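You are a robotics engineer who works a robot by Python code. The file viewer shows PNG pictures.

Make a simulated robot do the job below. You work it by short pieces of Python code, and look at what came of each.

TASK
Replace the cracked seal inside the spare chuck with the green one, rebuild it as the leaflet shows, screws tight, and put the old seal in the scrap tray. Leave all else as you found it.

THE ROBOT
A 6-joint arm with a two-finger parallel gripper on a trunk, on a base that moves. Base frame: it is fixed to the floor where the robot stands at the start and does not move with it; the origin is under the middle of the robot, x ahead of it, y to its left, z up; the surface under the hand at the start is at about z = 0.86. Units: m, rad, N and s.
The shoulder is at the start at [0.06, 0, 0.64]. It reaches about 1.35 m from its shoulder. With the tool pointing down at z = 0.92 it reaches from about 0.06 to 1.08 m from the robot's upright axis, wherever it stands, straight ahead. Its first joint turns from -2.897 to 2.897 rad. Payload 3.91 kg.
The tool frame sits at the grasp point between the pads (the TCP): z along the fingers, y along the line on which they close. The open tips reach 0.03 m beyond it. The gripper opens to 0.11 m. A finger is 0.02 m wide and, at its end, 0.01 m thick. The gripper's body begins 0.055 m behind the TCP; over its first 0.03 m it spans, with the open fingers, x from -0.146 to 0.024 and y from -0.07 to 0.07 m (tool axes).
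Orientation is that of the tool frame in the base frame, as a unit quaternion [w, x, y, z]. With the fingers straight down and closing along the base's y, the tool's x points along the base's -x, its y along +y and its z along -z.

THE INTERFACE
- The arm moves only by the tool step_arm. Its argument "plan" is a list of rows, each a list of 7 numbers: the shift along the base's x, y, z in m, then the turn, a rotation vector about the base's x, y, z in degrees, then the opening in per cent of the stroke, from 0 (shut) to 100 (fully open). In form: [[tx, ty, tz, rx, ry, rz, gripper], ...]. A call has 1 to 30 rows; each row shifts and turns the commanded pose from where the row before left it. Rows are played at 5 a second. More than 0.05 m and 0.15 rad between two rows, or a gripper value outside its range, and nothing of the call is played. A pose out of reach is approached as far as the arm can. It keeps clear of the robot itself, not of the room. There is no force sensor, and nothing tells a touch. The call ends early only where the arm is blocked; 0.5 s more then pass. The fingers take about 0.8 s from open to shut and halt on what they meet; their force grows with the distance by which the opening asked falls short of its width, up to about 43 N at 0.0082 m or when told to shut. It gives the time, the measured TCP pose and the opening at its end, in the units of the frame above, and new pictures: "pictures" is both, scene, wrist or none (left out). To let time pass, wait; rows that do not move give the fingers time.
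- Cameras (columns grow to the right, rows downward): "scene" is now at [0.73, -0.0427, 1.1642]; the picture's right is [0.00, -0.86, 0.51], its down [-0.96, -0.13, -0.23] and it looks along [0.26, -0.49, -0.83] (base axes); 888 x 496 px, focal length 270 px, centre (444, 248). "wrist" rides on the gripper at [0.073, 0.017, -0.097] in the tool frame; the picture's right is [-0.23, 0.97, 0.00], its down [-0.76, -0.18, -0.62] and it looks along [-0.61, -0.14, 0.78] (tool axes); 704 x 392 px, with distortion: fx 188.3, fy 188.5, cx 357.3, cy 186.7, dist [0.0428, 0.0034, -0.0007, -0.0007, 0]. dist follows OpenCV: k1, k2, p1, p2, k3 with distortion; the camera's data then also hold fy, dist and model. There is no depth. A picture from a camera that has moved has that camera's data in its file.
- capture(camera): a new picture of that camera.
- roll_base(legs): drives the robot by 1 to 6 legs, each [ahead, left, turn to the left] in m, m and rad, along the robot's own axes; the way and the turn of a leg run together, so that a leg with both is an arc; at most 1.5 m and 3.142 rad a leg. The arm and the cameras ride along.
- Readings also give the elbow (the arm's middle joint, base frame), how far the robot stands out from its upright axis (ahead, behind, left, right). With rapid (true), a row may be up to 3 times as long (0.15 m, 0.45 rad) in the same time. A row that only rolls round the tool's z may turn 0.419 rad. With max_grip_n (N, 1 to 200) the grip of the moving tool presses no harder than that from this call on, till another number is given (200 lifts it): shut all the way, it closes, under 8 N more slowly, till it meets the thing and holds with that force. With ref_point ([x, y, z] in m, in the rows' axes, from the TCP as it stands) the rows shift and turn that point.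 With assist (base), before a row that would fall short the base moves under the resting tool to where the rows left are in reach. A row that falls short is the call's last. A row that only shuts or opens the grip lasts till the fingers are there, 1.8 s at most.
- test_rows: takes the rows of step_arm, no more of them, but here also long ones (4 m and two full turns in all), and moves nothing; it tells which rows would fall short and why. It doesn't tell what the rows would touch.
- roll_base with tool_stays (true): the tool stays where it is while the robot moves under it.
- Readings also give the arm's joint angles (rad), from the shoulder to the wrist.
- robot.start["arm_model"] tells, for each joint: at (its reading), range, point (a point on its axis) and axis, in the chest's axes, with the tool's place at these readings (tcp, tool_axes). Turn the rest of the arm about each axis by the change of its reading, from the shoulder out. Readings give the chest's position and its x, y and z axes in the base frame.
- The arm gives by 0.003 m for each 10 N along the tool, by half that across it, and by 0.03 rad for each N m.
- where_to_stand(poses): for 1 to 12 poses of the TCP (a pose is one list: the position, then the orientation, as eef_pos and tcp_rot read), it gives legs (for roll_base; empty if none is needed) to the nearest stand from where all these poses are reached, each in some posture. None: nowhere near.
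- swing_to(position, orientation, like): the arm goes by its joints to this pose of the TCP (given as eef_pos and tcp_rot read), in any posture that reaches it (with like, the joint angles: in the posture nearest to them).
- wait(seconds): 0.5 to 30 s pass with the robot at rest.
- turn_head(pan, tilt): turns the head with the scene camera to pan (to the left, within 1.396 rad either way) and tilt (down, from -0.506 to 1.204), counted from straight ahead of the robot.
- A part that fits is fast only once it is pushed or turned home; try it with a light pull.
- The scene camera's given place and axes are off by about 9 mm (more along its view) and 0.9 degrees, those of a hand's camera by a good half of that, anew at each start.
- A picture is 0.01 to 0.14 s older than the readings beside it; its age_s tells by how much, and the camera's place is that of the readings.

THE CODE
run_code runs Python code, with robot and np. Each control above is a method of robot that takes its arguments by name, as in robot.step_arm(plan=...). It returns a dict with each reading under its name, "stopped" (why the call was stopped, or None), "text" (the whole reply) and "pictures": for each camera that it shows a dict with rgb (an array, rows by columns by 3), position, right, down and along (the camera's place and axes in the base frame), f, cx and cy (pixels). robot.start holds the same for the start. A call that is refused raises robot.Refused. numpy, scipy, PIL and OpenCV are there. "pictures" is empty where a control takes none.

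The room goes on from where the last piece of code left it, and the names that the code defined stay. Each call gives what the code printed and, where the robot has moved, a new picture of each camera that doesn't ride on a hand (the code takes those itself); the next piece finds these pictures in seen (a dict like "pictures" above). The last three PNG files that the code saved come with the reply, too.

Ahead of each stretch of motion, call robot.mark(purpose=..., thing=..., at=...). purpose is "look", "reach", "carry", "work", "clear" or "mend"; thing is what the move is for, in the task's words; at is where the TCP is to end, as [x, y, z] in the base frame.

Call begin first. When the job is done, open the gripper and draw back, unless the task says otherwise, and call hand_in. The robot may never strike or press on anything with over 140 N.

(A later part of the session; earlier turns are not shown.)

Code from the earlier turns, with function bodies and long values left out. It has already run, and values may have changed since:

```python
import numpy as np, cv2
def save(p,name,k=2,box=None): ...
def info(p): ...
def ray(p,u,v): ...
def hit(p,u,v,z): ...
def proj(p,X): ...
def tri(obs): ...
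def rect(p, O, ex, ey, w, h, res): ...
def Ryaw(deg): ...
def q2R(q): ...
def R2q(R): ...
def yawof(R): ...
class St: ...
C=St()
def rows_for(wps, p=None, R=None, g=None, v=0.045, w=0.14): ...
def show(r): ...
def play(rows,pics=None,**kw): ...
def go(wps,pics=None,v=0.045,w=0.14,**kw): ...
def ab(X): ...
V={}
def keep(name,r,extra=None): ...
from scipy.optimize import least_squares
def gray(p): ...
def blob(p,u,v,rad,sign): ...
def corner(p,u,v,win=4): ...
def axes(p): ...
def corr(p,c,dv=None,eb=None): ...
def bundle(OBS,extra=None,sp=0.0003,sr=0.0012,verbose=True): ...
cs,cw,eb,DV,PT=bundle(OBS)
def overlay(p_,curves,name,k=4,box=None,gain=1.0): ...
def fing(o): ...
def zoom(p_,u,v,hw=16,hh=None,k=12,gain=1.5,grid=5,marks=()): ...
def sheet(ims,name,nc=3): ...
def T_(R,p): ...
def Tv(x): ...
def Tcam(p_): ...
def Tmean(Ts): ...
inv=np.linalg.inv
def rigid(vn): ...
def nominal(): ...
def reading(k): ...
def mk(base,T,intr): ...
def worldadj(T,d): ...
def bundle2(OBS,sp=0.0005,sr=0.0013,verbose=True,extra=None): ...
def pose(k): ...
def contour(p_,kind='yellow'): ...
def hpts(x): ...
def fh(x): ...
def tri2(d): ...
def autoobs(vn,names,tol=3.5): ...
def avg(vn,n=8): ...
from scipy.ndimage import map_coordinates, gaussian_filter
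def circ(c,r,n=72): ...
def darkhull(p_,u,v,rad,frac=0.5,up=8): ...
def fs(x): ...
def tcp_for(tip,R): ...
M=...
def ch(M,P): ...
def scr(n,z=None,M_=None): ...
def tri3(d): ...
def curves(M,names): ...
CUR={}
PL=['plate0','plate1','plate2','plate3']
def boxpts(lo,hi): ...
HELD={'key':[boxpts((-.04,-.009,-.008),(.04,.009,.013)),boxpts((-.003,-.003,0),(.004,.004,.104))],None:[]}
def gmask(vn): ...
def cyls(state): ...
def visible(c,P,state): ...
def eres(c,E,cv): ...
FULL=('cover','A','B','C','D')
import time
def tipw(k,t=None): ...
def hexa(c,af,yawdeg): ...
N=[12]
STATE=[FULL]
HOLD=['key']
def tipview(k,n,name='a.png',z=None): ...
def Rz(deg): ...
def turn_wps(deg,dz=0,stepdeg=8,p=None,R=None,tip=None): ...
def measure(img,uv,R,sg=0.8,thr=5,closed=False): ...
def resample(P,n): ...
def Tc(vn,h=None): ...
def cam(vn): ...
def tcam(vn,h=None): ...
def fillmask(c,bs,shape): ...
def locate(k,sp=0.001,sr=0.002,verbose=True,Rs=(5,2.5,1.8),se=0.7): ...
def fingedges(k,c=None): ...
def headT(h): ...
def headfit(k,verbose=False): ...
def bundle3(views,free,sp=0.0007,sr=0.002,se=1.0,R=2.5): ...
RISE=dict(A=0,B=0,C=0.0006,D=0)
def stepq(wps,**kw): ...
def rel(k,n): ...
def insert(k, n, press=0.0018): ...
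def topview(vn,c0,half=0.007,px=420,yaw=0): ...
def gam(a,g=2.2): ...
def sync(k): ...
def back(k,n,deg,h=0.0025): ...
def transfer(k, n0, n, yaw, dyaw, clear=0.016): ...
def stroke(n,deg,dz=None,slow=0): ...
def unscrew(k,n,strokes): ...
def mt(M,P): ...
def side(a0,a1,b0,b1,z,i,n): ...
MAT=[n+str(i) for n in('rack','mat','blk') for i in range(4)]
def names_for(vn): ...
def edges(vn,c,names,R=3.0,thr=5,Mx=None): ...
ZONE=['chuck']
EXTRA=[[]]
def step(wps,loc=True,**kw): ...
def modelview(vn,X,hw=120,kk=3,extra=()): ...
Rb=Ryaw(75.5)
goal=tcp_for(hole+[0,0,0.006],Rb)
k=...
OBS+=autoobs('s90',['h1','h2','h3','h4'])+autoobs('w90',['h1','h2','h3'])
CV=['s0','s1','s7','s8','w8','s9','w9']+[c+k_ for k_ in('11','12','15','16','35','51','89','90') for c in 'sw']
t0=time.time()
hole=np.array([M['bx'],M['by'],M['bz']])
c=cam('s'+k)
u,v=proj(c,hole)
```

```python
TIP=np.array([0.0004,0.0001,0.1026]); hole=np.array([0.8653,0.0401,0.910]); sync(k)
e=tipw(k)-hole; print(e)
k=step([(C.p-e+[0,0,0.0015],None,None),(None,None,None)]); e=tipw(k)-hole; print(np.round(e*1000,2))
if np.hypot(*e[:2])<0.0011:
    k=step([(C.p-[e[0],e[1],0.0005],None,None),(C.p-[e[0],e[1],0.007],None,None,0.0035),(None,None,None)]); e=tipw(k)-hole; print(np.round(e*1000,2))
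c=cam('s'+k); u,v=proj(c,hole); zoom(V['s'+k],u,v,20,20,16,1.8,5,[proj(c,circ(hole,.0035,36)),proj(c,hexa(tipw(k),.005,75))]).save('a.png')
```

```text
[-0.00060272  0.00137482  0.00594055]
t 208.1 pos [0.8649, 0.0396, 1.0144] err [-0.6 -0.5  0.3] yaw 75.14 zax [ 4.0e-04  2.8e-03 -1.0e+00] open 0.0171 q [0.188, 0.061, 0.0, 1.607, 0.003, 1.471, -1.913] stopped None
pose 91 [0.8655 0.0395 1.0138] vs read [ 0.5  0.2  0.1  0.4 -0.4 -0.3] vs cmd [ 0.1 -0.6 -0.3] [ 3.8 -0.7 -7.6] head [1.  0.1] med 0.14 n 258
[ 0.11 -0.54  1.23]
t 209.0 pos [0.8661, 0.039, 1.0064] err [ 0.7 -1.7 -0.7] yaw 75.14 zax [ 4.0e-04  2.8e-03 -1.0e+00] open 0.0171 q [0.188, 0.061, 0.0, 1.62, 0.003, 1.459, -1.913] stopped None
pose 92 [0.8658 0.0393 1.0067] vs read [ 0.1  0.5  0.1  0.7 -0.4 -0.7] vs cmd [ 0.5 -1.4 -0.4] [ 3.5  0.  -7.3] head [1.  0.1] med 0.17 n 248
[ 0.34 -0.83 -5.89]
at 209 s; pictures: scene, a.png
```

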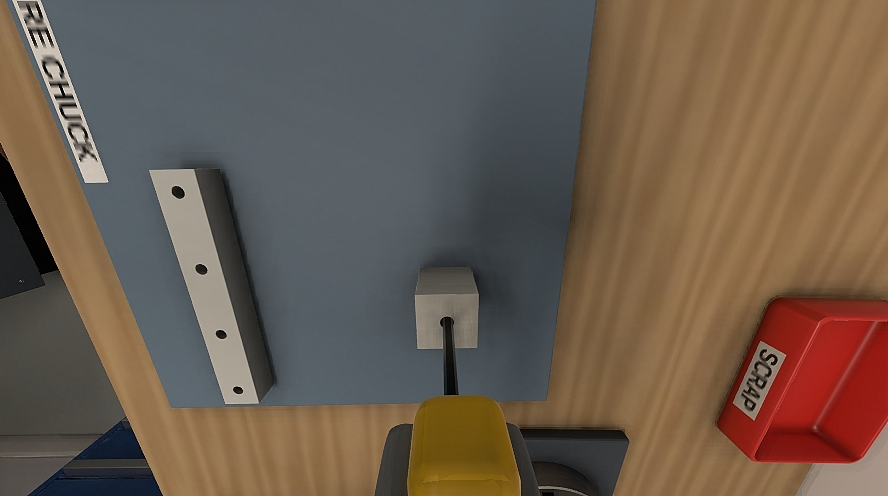

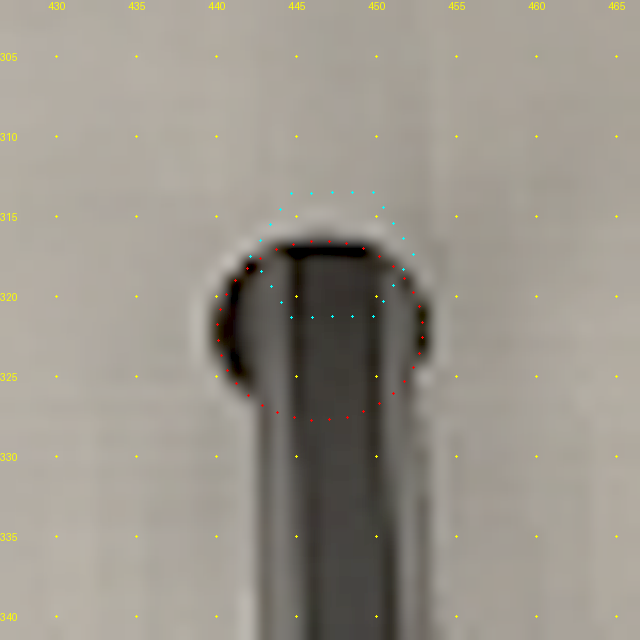

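```python
robot.mark(purpose='carry',thing='hex key',at=[0.8655,0.040,0.9735])
p0=C.p+[-0.0003,0.0003,0]
k=step([([p0[0],p0[1],0.980],None,None,0.015),([p0[0],p0[1],0.9738],None,None),(None,None,None)]); print(np.round((tipw(k)-hole)*1000,2))
KEYPOSE=pose(k).copy()
TZ=0.0296
def above(X,h): return np.array([X[0],X[1],X[2]+TZ+h])
hb=lambda n: scr(n,M['zc']+0.004)     # underside of a loose screw's head
if abs(pose(k)[2,3]-0.9735)<0.002:
    robot.mark(purpose='clear',thing='hex key',at=[p0[0],p0[1],1.025])
    go([(None,None,28)]); HOLD[0]=None; ZONE[0]='chuck'; sync(k)
    go_=[(C.p+[0,0,0.05],None,None)]
    robot.mark(purpose='reach',thing='screw',at=above(hb('C'),0.012).tolist())
    k=step(go_+[([0.866,-0.04,1.035],Ryaw(85),22),([0.866,-0.14,1.015],Ryaw(97),18),(above(hb('C'),0.012),None,17),(None,None,None)])
    sheet([modelview('s'+k,hb('C'),150,3),modelview('w'+k,hb('C'),75,6)],'a.png')
```

```text
t 209.9 pos [0.8671, 0.0392, 0.9744] err [ 2.  -1.8  0.6] yaw 75.14 zax [ 4.0e-04  2.8e-03 -1.0e+00] open 0.0171 q [0.188, 0.065, 0.0, 1.676, 0.002, 1.401, -1.913] stopped None
pose 93 [0.866  0.0392 0.9743] vs read [-0.   0.3 -0.1  1.2  0.1 -0.8] vs cmd [ 0.9 -1.8  0.5] [ 4.1  0.5 -7.6] head [1.  0.1] med 0.17 n 204
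[  0.43  -0.87 -38.33]
t 210.5 pos [0.8651, 0.0397, 0.9747] err [ 0.  -1.3  0.9] yaw 75.14 zax [ 4.0e-04  2.8e-03 -1.0e+00] open 0.0311 q [0.188, 0.065, 0.0, 1.676, 0.003, 1.401, -1.911] stopped None
t 213.0 pos [0.8667, -0.1633, 0.9866] err [ 0.9  0.1 -0. ] yaw 96.65 zax [ 0.0012  0.0043 -1.    ] open 0.0183 q [0.408, 0.291, 0.0, 1.361, 0.003, 1.487, -2.508] stopped None
pose 94 [ 0.8666 -0.1637  0.9871] vs read [ 0.6 -0.4  0.2  6.  -0.1  0.6] vs cmd [ 0.8 -0.3  0.5] [10.1 -0.8 -5.2] head [0.9 0.5] med 0.39 n 341
at 213 s; pictures: scene, a.png
```

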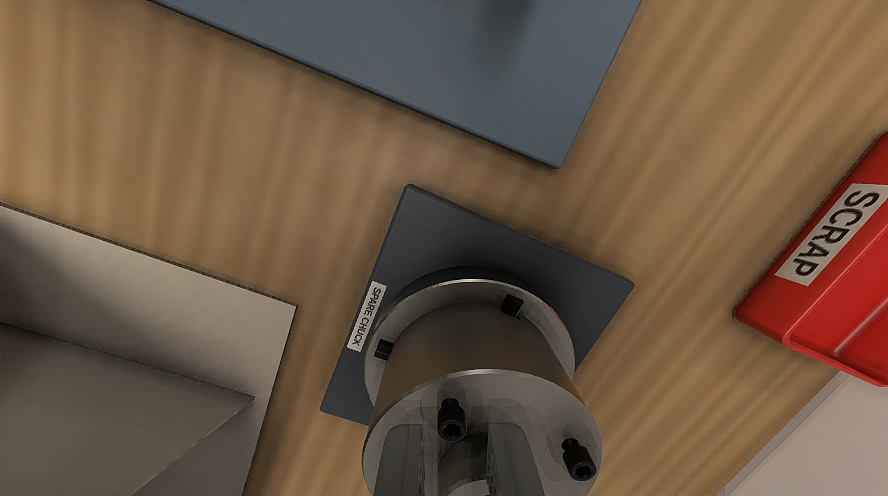

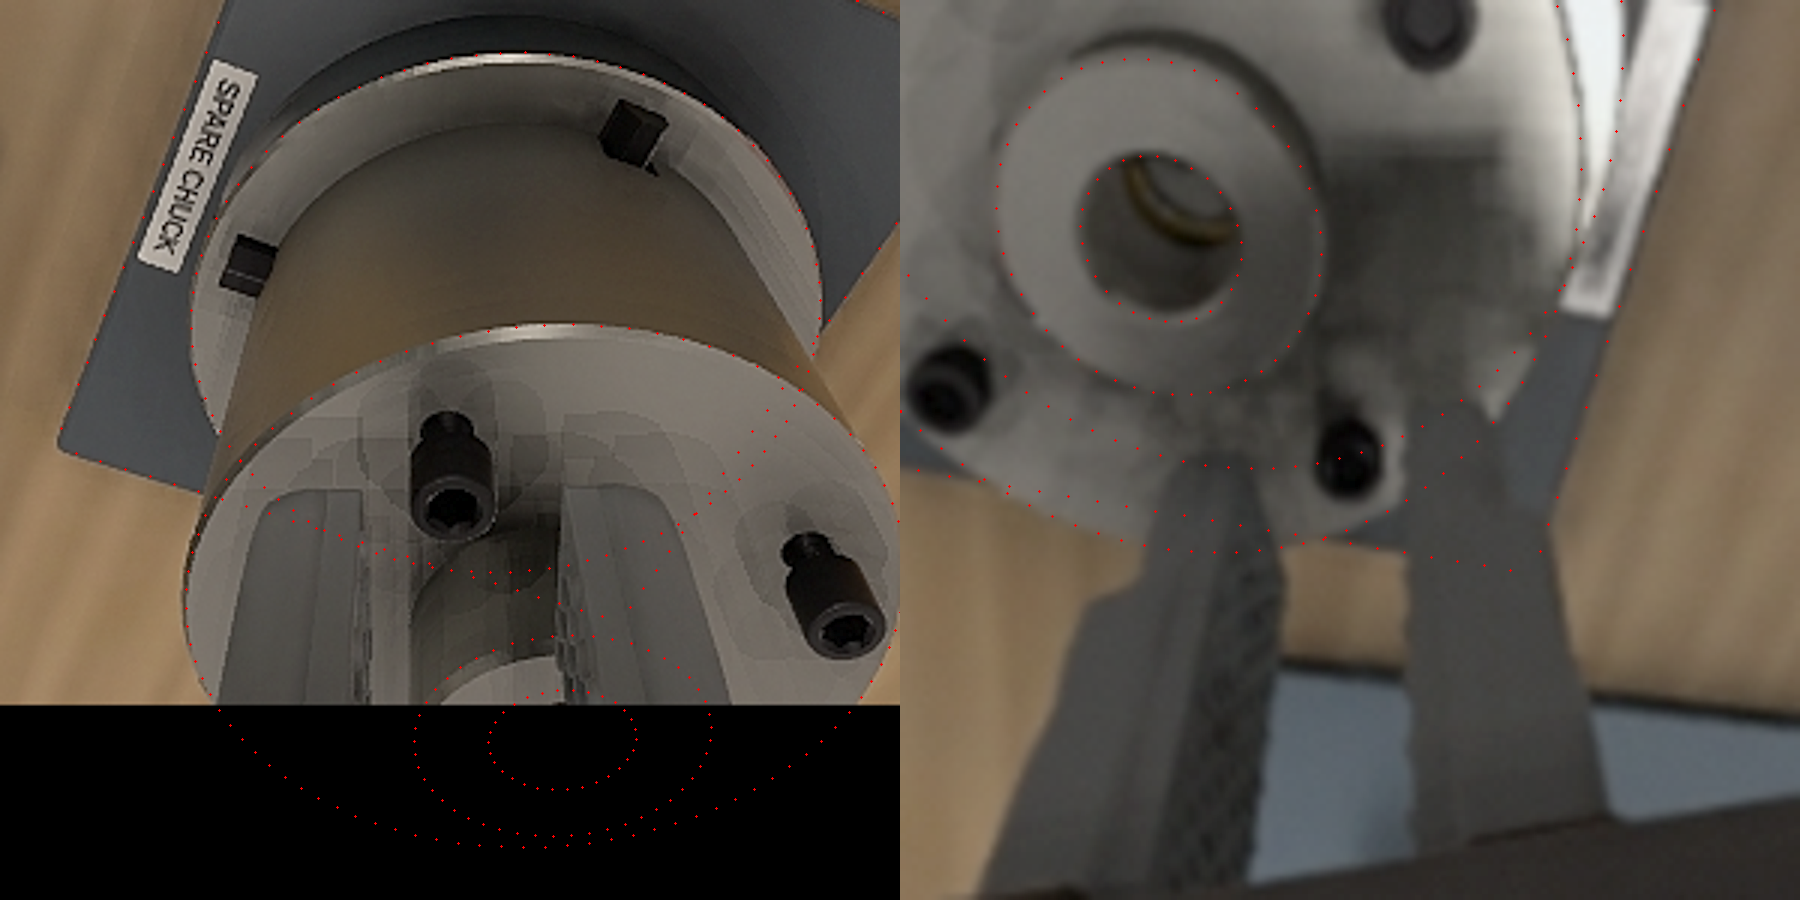

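```python
def intool(k,X): return (inv(pose(k))@np.append(X,1))[:3]
def screwpts(top,ax=np.array([0,0,-1.]),L=0.0):
    out=[circ(top,.0048,30),circ(np.array(top)+ax*.006,.0048,30)]
    if L: out.append(circ(np.array(top)+ax*(.006+L),.003,20))
    return out
def pair(k,X,curv,name='a.png',hs=32,hw=16,gain=2.0,tool=False):
    ims=[]
    for c_,h in(('s',hs),('w',hw)):
        c=tcam(c_+k) if tool else cam(c_+k); u,v=proj(c,X); ims.append(zoom(V[c_+k],u,v,h,h,int(700/(2*h)),gain,5 if h<25 else 10,[proj(c,P) for P in curv]))
    if name: sheet(ims,name)
    return ims
top=scr('C',M['zs']+.004); print(np.round(intool(k,top)*1000,2))
pair(k,top,screwpts(top))
```

```text
[-0.04  0.82 36.19]
at 213 s; pictures: a.png
```

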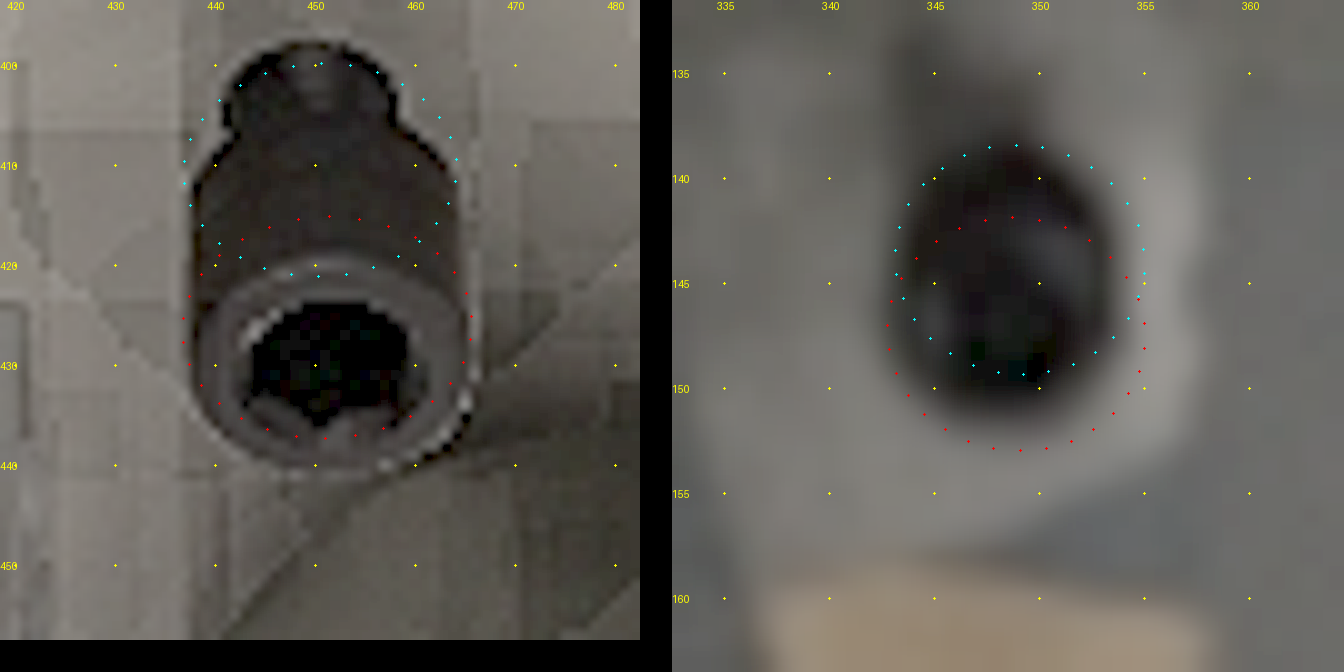

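```python
def fitscrew(k,t0,gap=0.004,frac=0.5,show=None):
    # head top in the tool frame, from the dark outlines in both cameras
    t0=np.array(t0); dn=pose(k)[:3,:3].T@[0,0,-1.]
    def pts(t): return np.vstack([circ(t,.0047,30),circ(t+dn*.006,.0047,30)]+([circ(t+dn*(.006+gap),.003,20)] if gap else []))
    cams={c_:tcam(c_+k) for c_ in 'sw'}; t=t0.copy()
    for it in range(3):
        E={}
        for c_,c in cams.items():
            uv=proj(c,pts(t)); hull=cv2.convexHull(uv.astype(np.float32))[:,0]; hull=resample(np.vstack([hull,hull[:1]]),50)
            I,U,nn=measure(V[c_+k]['rgb'],hull,(4 if it==0 else 2) if c_=='s' else 2,0.8 if c_=='s' else .5,3)
            nn=nn*np.sign(((U-uv.mean(0))*nn).sum(1))[:,None]; E[c_]=(U,nn)
        def f(t): return np.concatenate([((proj(cams[c_],pts(t))@nn.T).max(0)-(U*nn).sum(1)-(0.3 if c_=='w' else 0))/.5 for c_,(U,nn) in E.items()]+[(t-t0)/.002])
        sol=least_squares(f,t,loss='cauchy',x_scale=.001); t=sol.x
    if show: pair(k,t,[circ(t,.0047,30),circ(t+dn*.006,.0047,30)],show,tool=True)
    return t
t=fitscrew(k,intool(k,top),show='a.png'); print(np.round(t*1000,2)); print(np.round(((pose(k)@np.append(t,1))[:3]-top)*1000,2))
```

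```text
[ 0.77  0.71 35.51]
[ 0.2  -0.79  0.67]
at 213 s; pictures: a.png
```

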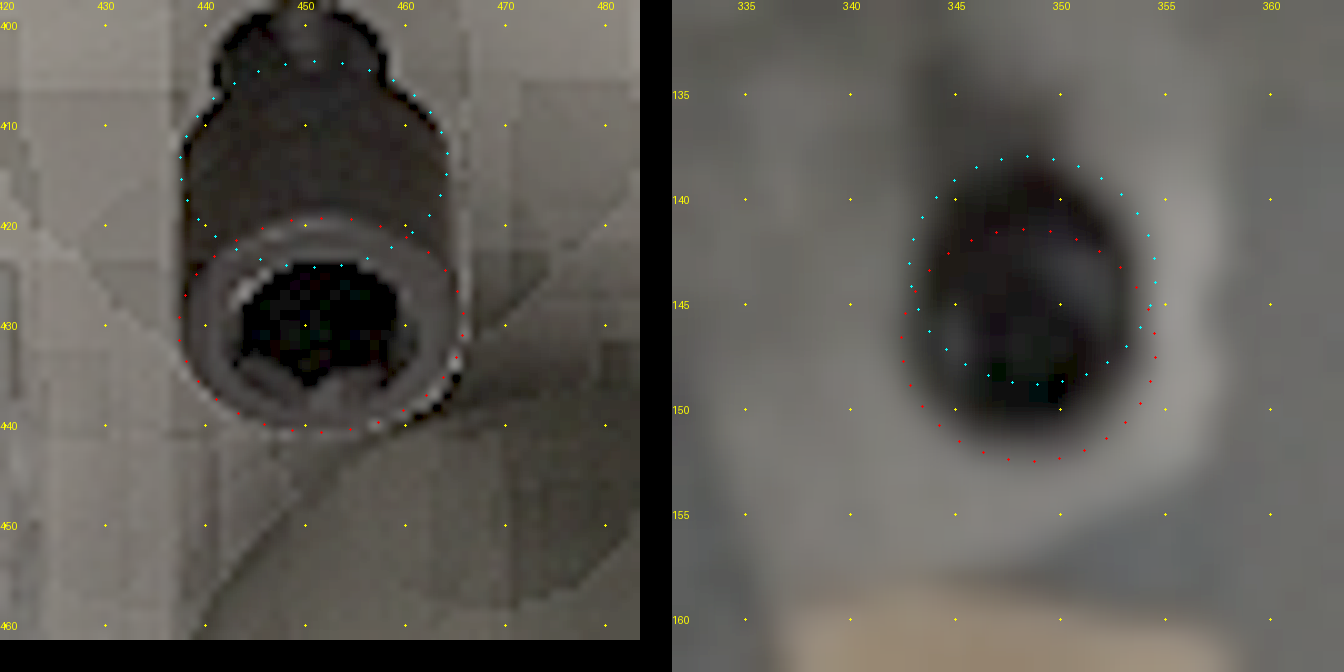

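```python
HELD['screw']=[boxpts((-.005,-.005,.022),(.005,.005,.031)),boxpts((-.004,-.004,.03),(.004,.004,.046))]
def toolmove(k,d): return C.p+pose(k)[:3,:3]@np.array(d)
robot.mark(purpose='reach',thing='screw',at=toolmove(k,t-[0,0,0.0234]).tolist())
k=step([(toolmove(k,t-[0,0,0.0234]),None,15,0.007),(None,None,None)]); t=fitscrew(k,[0,0,0.0234],show='a.png'); print(np.round(t*1000,2))
if abs(t[1])<0.0012 and abs(t[0])<0.002 and abs(t[2]-.0234)<0.001:
    k=step([(None,None,0)],max_grip_n=20); HOLD[0]='screw'; STATE[0]=('cover','A','B','D')
    robot.mark(purpose='carry',thing='screw',at=(C.p+[0,0,0.02]).tolist())
    k=step([(C.p+[0,0,0.004],None,None,0.004),(C.p+[0,0,0.020],None,None,0.008),(None,None,None)])
    pair(k,[0,0,.035],[],'b.png',40,20,tool=True)
```

```text
t 213.9 pos [0.8642, -0.1649, 0.9748] err [-1.  -0.7  0.3] yaw 96.65 zax [ 0.0025  0.0058 -1.    ] open 0.0167 q [0.41, 0.291, 0.0, 1.382, 0.005, 1.466, -2.51] stopped None
pose 95 [ 0.8655 -0.1647  0.9753] vs read [0.8 0.5 0.4 8.4 1.9 0.7] vs cmd [ 0.3 -0.6  0.8] [13.5  0.9 -5.9] head [0.9 0.5] med 0.39 n 305
[ 0.13 -0.63 23.84]
t 214.7 pos [0.8642, -0.1649, 0.9748] err [-1.  -0.7  0.3] yaw 96.65 zax [ 0.0013  0.0015 -1.    ] open 0.0085 q [0.41, 0.29, 0.0, 1.384, 0.002, 1.461, -2.51] stopped None
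pose 96 [ 0.8653 -0.1646  0.9755] vs read [0.4 0.  0.3 5.5 1.1 1.7] vs cmd [ 0.1 -0.5  1. ] [ 5.7 -0.7 -4.2] head [0.9 0.5] med 0.43 n 327
t 215.8 pos [0.8647, -0.1654, 0.9945] err [-0.5 -1.2  0. ] yaw 96.65 zax [ 2.0e-04 -2.8e-03 -1.0e+00] open 0.0085 q [0.41, 0.291, 0.0, 1.347, 0.0, 1.497, -2.51] stopped None
pose 97 [ 0.8652 -0.1658  0.9944] vs read [ 0.3 -0.1 -0.   6.3 -0.2  0.7] vs cmd [-0.  -1.7 -0.1] [ 5.1 -0.8 -5.3] head [0.9 0.5] med 0.37 n 374
at 216 s; pictures: scene, a.png, b.png
```

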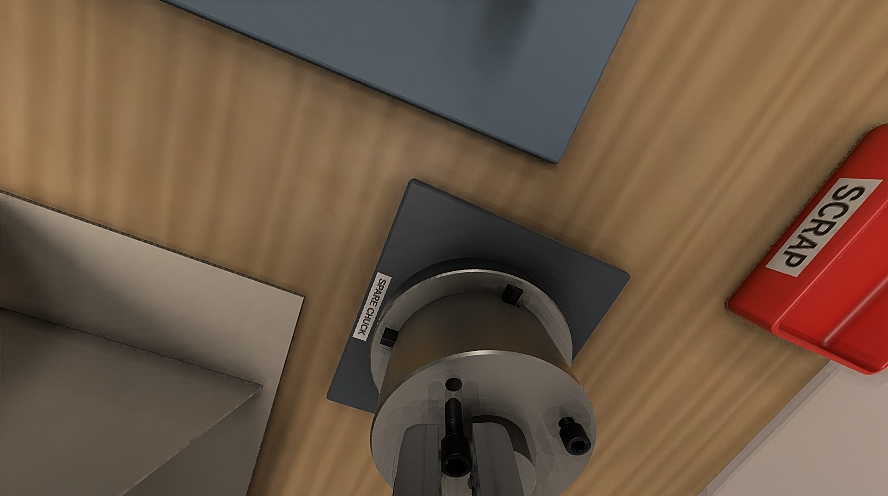

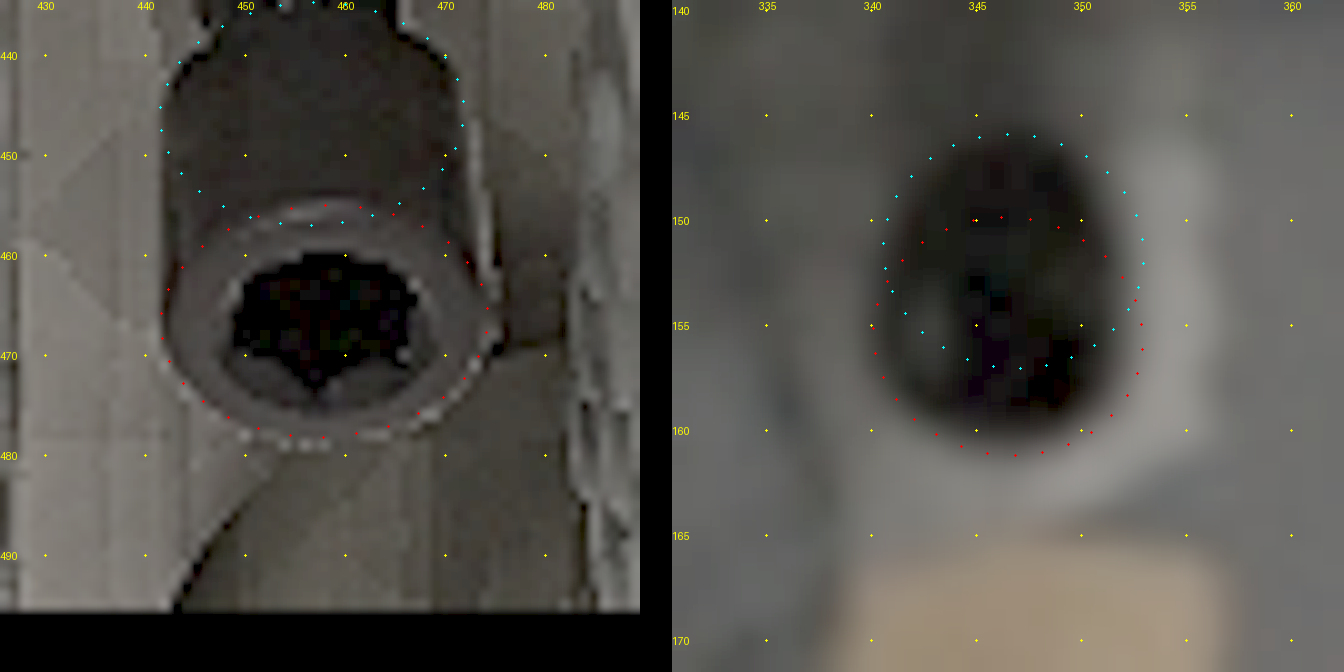

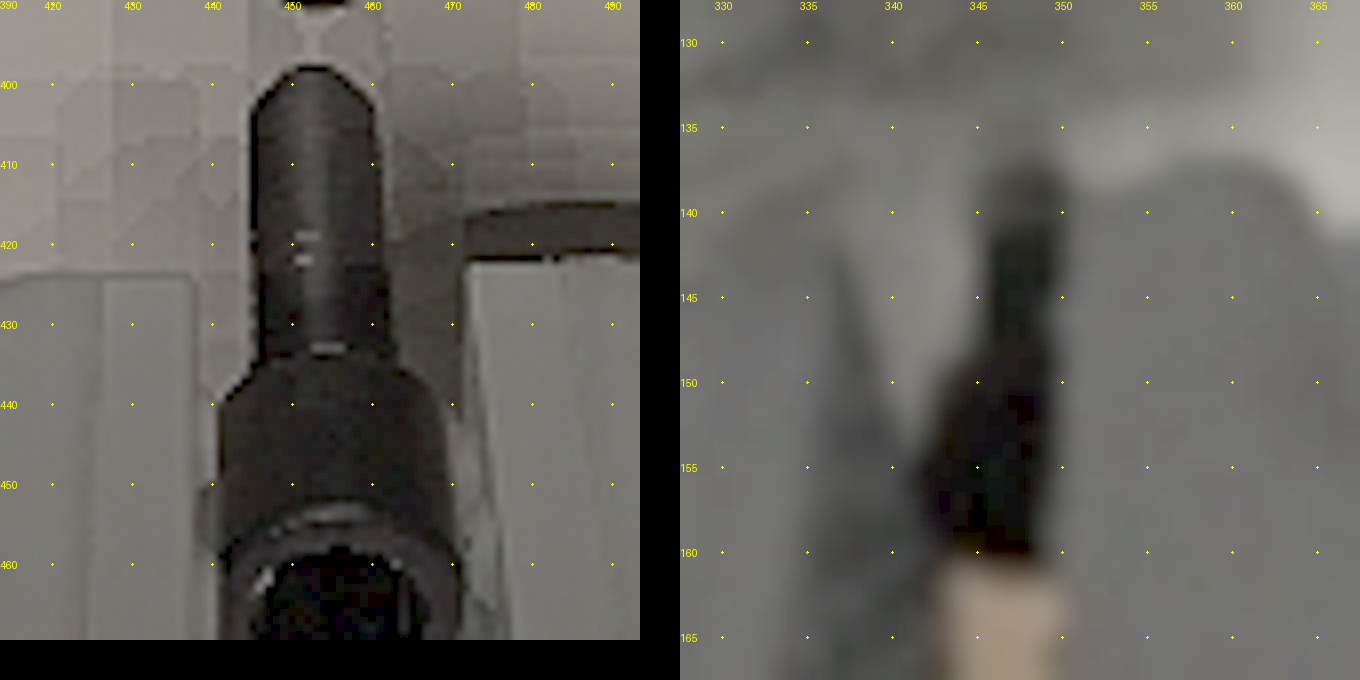

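```python
def tipfit(k,L=None,t=None,show=None):
    # outline of the held screw's shank in the head camera
    c=tcam('s'+k); t=np.array([0,0,0.0238]) if t is None else t
    def pts(x):
        tip=np.array([x[0],x[1],x[2]]); base=np.array([x[3],x[4],t[2]+.006]); ax=(tip-base)/np.linalg.norm(tip-base)
        return np.vstack([circ(tip,.0019,24),circ(tip-ax*.0012,.00285,24),circ(base+ax*.003,.00285,24)])
    x0=np.array([t[0],0,t[2]+.006+(L or .014),t[0],0]); x=x0.copy()
    for R in(5,2.5,1.5):
        uv=proj(c,pts(x)); hull=cv2.convexHull(uv.astype(np.float32))[:,0]; hull=resample(np.vstack([hull,hull[:1]]),70)
        I,U,nn=measure(V['s'+k]['rgb'],hull,R,0.8,4); vb=proj(c,[x[3],x[4],t[2]+.009])[1]; ok=U[:,1]<vb; U,nn=U[ok],nn[ok]; nn=nn*np.sign(((U-uv.mean(0))*nn).sum(1))[:,None]
        def f(x): return np.concatenate([((proj(c,pts(x))@nn.T).max(0)-(U*nn).sum(1))/.5,(x-x0)/([.00002,.003,.005,.00002,.001] if L is None else [.003,.003,.0001,.00002,.001])])
        x=least_squares(f,x,loss='cauchy',x_scale=.001).x
    if show: pair(k,x[:3],[pts(x)],show,tool=True)
    return x
x=tipfit(k,None,t,'a.png'); print(np.round(x*1000,2),'L',x[2]-t[2]-.006); SL=x[2]-t[2]-.006; STIP=x[:3].copy(); STOP_=t.copy()
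RH={i:PT['h%d'%i].copy() for i in(1,2,3,4)}
goal=RH[1]+[0,0,0.005]-Ryaw(85)@STIP; sync(k); ZONE[0]='mat'
robot.mark(purpose='carry',thing='screw',at=goal.tolist())
k=step([([0.858,-0.13,1.015],None,None),([0.80,-0.03,1.02],Ryaw(90),None),([0.755,0.09,0.985],Ryaw(85),None),(goal+[0,0,0.012],None,None),(goal,None,None),(None,None,None)])
print(np.round((tipw(k,STIP)-RH[1])*1000,2))
pair(k,RH[1],[circ(RH[1],.0035,30),circ(tipw(k,STIP),.0019,30)],'b.png')
```

```text
[ 0.13 -0.19 46.05  0.13  0.39] L 0.016213357794232046
t 219.0 pos [0.7412, 0.144, 0.9382] err [-1.3 -0.4 -0.8] yaw 84.81 zax [ 0.  0. -1.] open 0.0085 q [0.154, -0.199, 0.0, 2.009, 0.0, 1.328, -2.047] stopped None
pose 98 [0.7417 0.1444 0.9387] vs read [ 0.6  0.3  0.4 -1.1  0.8  1.4] vs cmd [-0.8 -0.  -0.2] [-1.   0.3 -2. ] head [1.  0.3] med 0.24 n 93
[-0.78 -0.09  4.77]
at 219 s; pictures: scene, a.png, b.png
```

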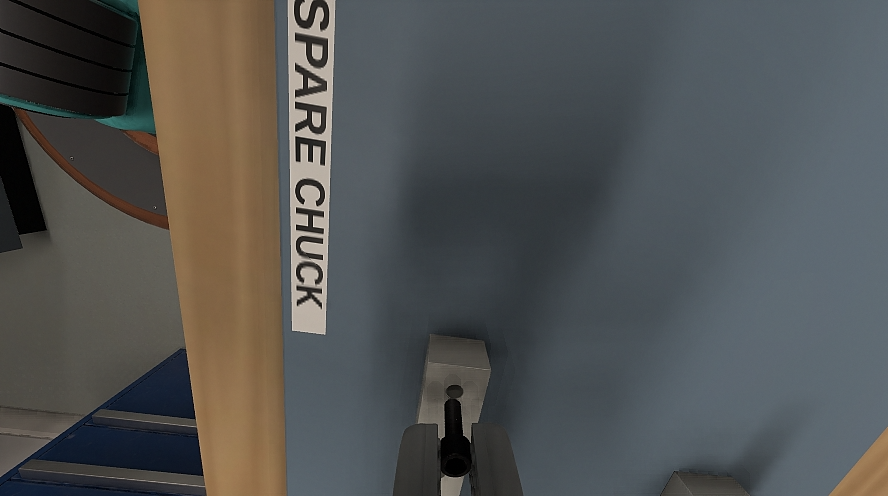

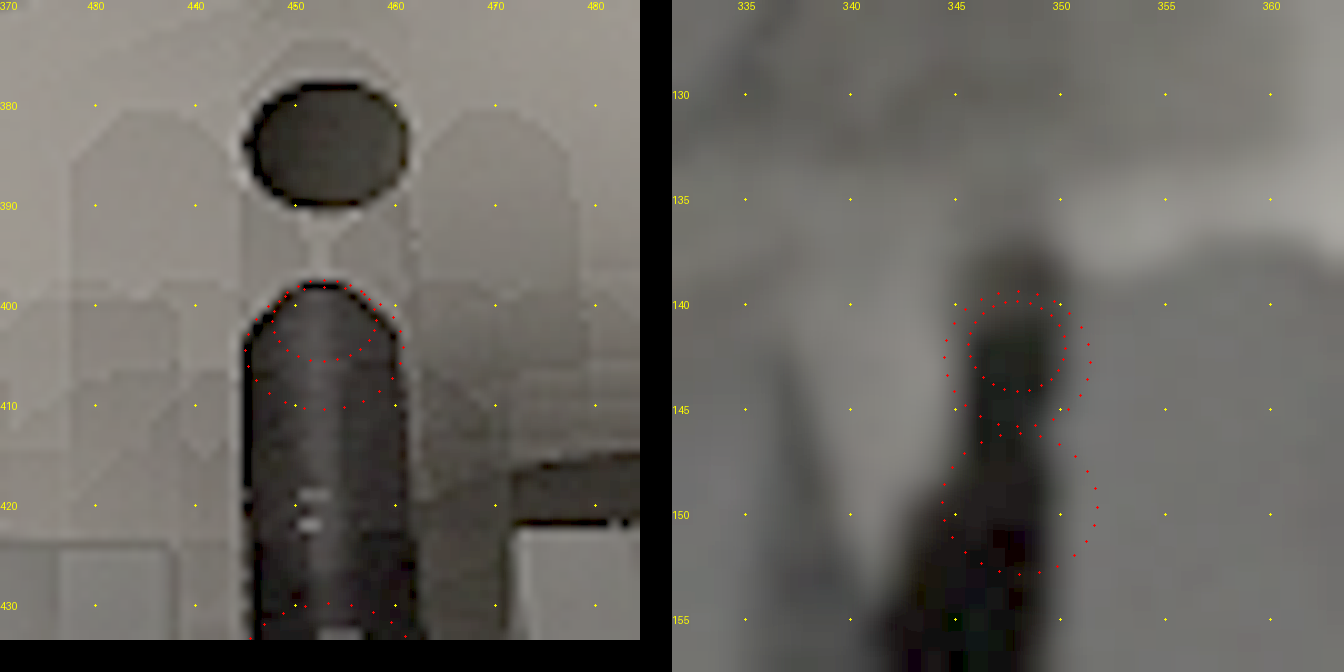

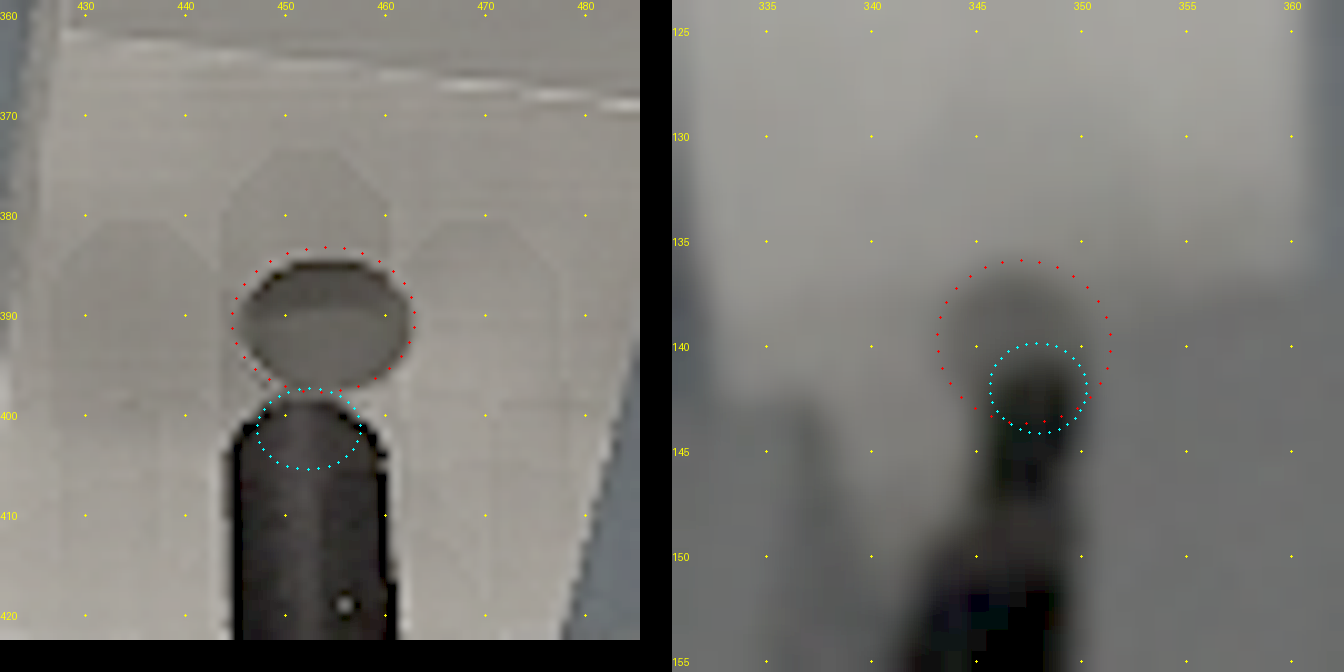

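```python
def fithole(k,X,r=0.0033,excl=None):
    # a round hole (or peg top) of known height, measured in the head camera; excl: world points whose hull is hidden
    c=cam('s'+k); X=np.array(X,float); X0=X.copy(); m=np.zeros((496,888),np.uint8)
    if excl is not None: m=cv2.dilate(fillmask(tcam('s'+k),excl,(496,888)),np.ones((5,5)))
    for R in(4,2,1.5):
        uv=proj(c,circ(X,r,48)); I,U,nn=measure(V['s'+k]['rgb'],uv,R,0.8,4); ok=m[uv[I,1].astype(int).clip(0,495),uv[I,0].astype(int).clip(0,887)]==0; I,U,nn=I[ok],U[ok],nn[ok]
        def f(x): return np.concatenate([((proj(c,circ([x[0],x[1],X[2]],r,48)[I])-U)*nn).sum(1)/.5,(x-X0[:2])/.001])
        sol=least_squares(f,X[:2],loss='cauchy',x_scale=.001); X[:2]=sol.x
    return X
def shank(tip): return [np.vstack([circ(tip,.002,12),circ(tip-[0,0,.0012],.003,12),circ(tip-[0,0,.016],.003,12)])]
def put_screw(k,X,depth,show='a.png',r=0.0033):
    global STIP
    for it in range(3):
        STIP=tipfit(k,SL,STOP_)[:3] if it==0 else STIP
        H=fithole(k,X,r,shank(STIP)); e=tipw(k,STIP)-H; print('  tip',np.round(STIP*1000,2),'hole-model',np.round((H-X)[:2]*1000,2),'tip-hole',np.round(e*1000,2))
        if np.hypot(*e[:2])<(0.0006 if e[2]>0.003 else 0.0009): break
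        sync(k); k=stepq([(C.p-e+[0,0,0.0015],None,None),(None,None,None)])
    sync(k); lat=-np.array([e[0],e[1],0])*0.8
    k=stepq([(C.p+lat+[0,0,min(0,0.001-e[2])],None,None),(C.p+lat+[0,0,-0.003-e[2]],None,None,0.004),(C.p+lat+[0,0,-depth-e[2]],None,None,0.005),(None,None,None)])
    e=tipw(k,STIP)-H; t=fitscrew(k,STOP_,0); print(' ',k,'in',np.round(e*1000,2),'lag %.2f'%((pose(k)[2,3]-C.p[2])*1000),'head in hand',np.round(t*1000,2),np.round(STOP_*1000,2))
    pair(k,STOP_+[0,0,.008],[circ(STOP_,.0047,30)],show,40,20,tool=True)
    return k,e
k,e=put_screw(k,RH[1],0.0145)
```

```text
tip [ 0.43  0.11 46.05] hole-model [ 0.1  -0.31] tip-hole [-1.21 -0.06  4.77]
  tip [ 0.43  0.11 46.05] hole-model [ 0.07 -0.32] tip-hole [-0.16  0.44  1.2 ]
  100 in [  0.63   0.03 -13.74] lag 0.76 head in hand [-0.62  0.04 23.72] [ 0.13 -0.63 23.84]
at 221 s; pictures: scene, a.png
```

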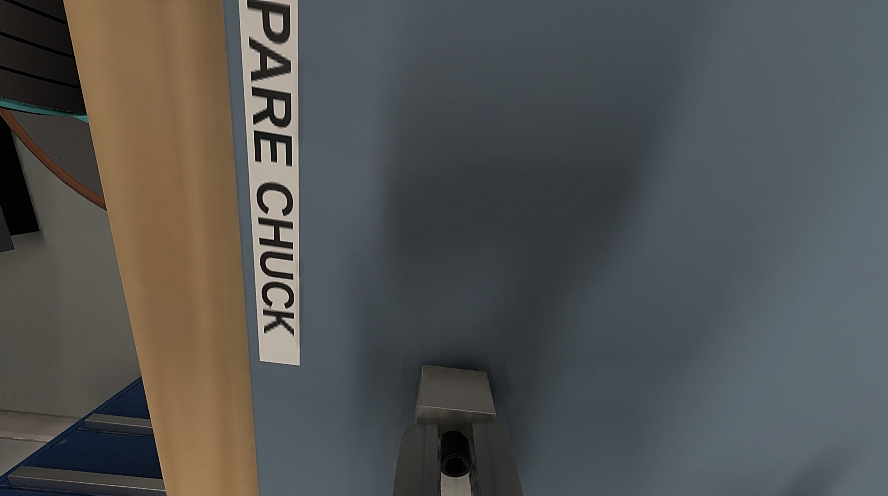

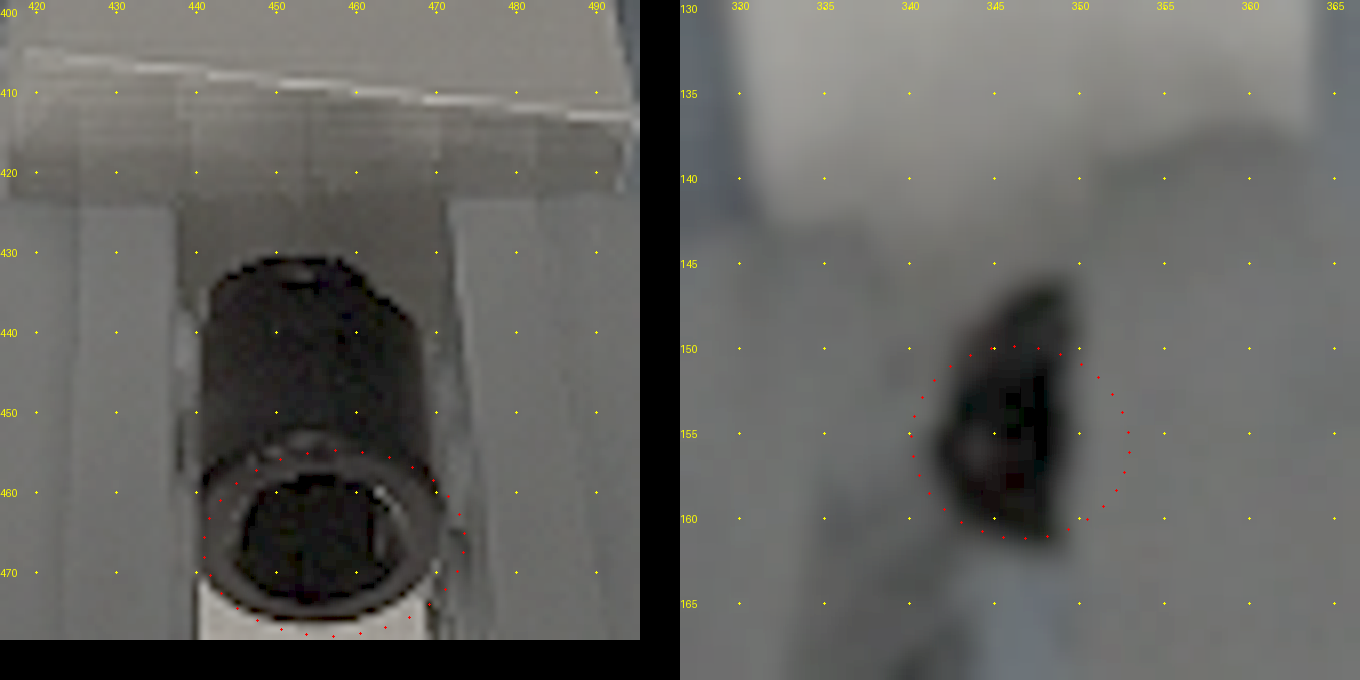

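```python
def release(opening,thing='screw'):
    robot.mark(purpose='clear',thing=thing,at=(C.p+[0,0,0.02]).tolist())
    r=robot.step_arm(plan=[[0,0,0,0,0,0,opening]]); C.g=opening; C.last=r; HOLD[0]=None
def pick_screw(k,top,gap,newstate,show='a.png',force=20):
    global STOP_,STIP
    t=fitscrew(k,intool(k,top),gap); print('  seen',np.round(t*1000,2),'vs model',np.round((t-intool(k,top))*1000,2)); sync(k)
    zt=0.0234 if gap else 0.0243
    k=stepq([(toolmove(k,t-[0,0,zt]),None,15,0.007),(None,None,None)]); t=fitscrew(k,[0,0,zt],gap,show=show); print('  round it',np.round(t*1000,2))
    if not(abs(t[1])<0.0008 and abs(t[0])<0.002 and abs(t[2]-zt)<0.0009):
        sync(k); k=stepq([(toolmove(k,(t-[0,0,zt])*.9),None,None),(None,None,None)]); t=fitscrew(k,[0,0,zt],gap,show=show); print('  trimmed',np.round(t*1000,2))
        assert abs(t[1])<0.0013 and abs(t[0])<0.002 and abs(t[2]-zt)<0.001
    go([(None,None,0)],max_grip_n=force); HOLD[0]='screw'; STATE[0]=newstate; STOP_=np.array([t[0],0,t[2]])
    robot.mark(purpose='carry',thing='screw',at=(C.p+[0,0,0.02]).tolist())
    k=stepq([(C.p+[0,0,0.004],None,None,0.004),(C.p+[0,0,0.021],None,None,0.009)]); x=tipfit(k,SL,STOP_,show); STIP=x[:3]
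    print(' ',k,'lifted',np.round(x*1000,2),'open',C.last['opening'],'lag %.2f'%((pose(k)[2,3]-C.p[2])*1000)); sync(k); return k
def to_chuck(k,goal,yaw,g=17,thing='screw',purpose='reach',zc=1.02):
    sync(k); y0=yawof(C.R); ZONE[0]='chuck'; robot.mark(purpose=purpose,thing=thing,at=list(goal)); p=C.p
    return stepq([(p+[0,0,0.025],None,g,0.025),([p[0]+0.02,p[1]*.6-0.01,max(p[2]+0.04,0.99)],None,g),([0.80,-0.04,zc],Ryaw((y0+yaw)/2),g),([(goal[0]+.83)/2+.005,-0.13,zc],Ryaw(yaw),g),(goal+[0,0,0.008],None,g),(goal,None,g),(None,None,None)])
def to_rack(k,goal,yaw,g=None,purpose='carry',thing='screw'):
    y0=yawof(C.R); ZONE[0]='mat'; robot.mark(purpose=purpose,thing=thing,at=list(goal)); p=C.p
    return stepq([(p+[0,0.005,0.015],None,g),([(p[0]+.83)/2+.005,-0.13,1.02],None,g),([0.80,-0.04,1.02],Ryaw((y0+yaw)/2),g),([goal[0]+0.015,goal[1]*.7-0.005,0.985],Ryaw(yaw),g),(goal+[0,0,0.012],None,g),(goal,None,g),(None,None,None)])
release(16)
k=to_chuck(k,above(hb('B'),0.012),100)
k=pick_screw(k,scr('B',M['zs']+.004),0.004,('cover','A','D'))
```

```text
seen [ 1.65  1.6  34.76] vs model [ 0.08  0.17 -0.19]
  round it [-0.22 -0.8  23.72]
t 226.6 pos [0.8991, -0.2284, 0.9739] err [-0.  -0.7 -0.6] yaw 99.49 zax [-0.0033  0.0054 -1.    ] open 0.0091 q [0.433, 0.422, 0.0, 1.192, 0.002, 1.529, -2.581] stopped None
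  103 lifted [ 7.700e-01 -4.000e-02  4.593e+01 -2.200e-01  5.000e-02] open 0.0086 lag 1.28
at 228 s; pictures: scene, a.png
```

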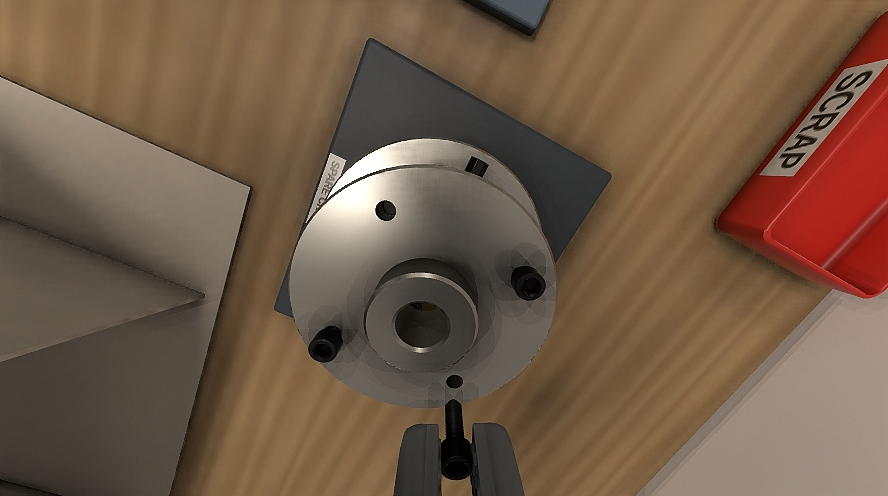

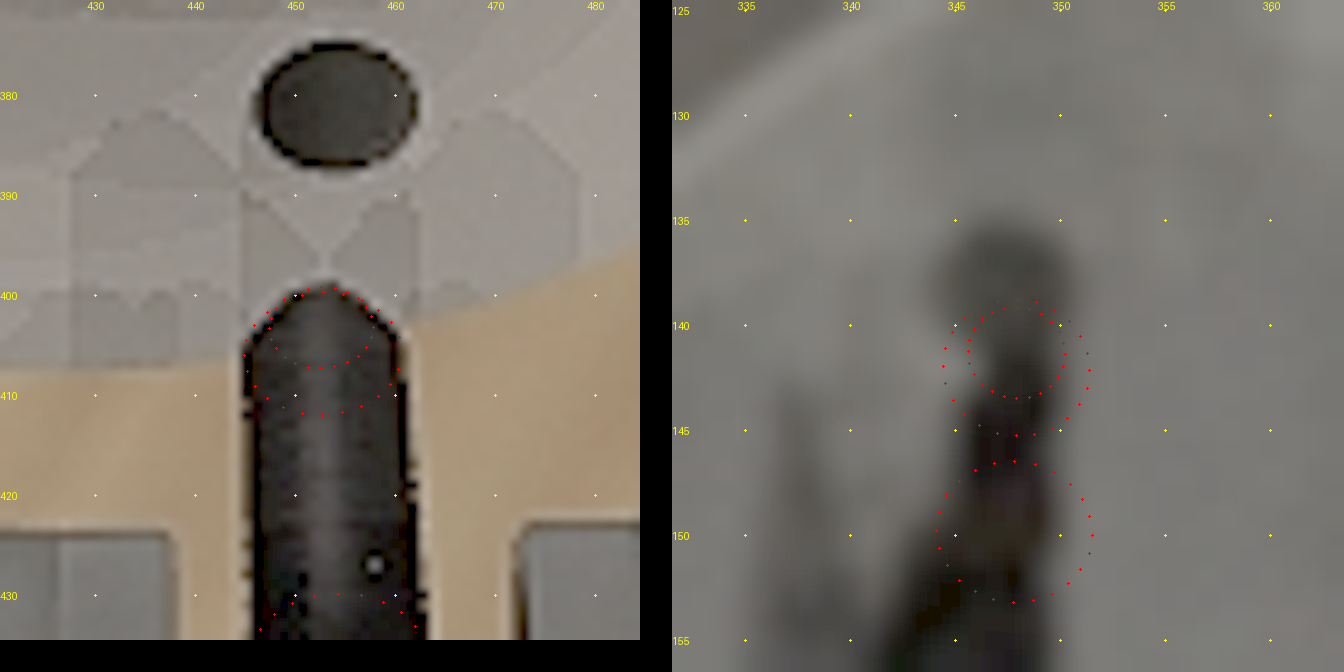

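```python
k=to_rack(k,RH[2]+[0,0,0.005]-Ryaw(85)@STIP,85)
sheet([zoom(V['s'+k_],454,432,25,55,7,2.0,10) for k_ in('97','98','103',k)]+[zoom(V['w'+k_],348,148,12,22,14,2.0,5) for k_ in('97','98','103',k)],'a.png',4)
print(np.round(tipfit(k,SL,STOP_)*1000,2))
```

```text
[ 1.05 -0.24 45.93 -0.22  0.18]
at 232 s; pictures: scene, a.png
```

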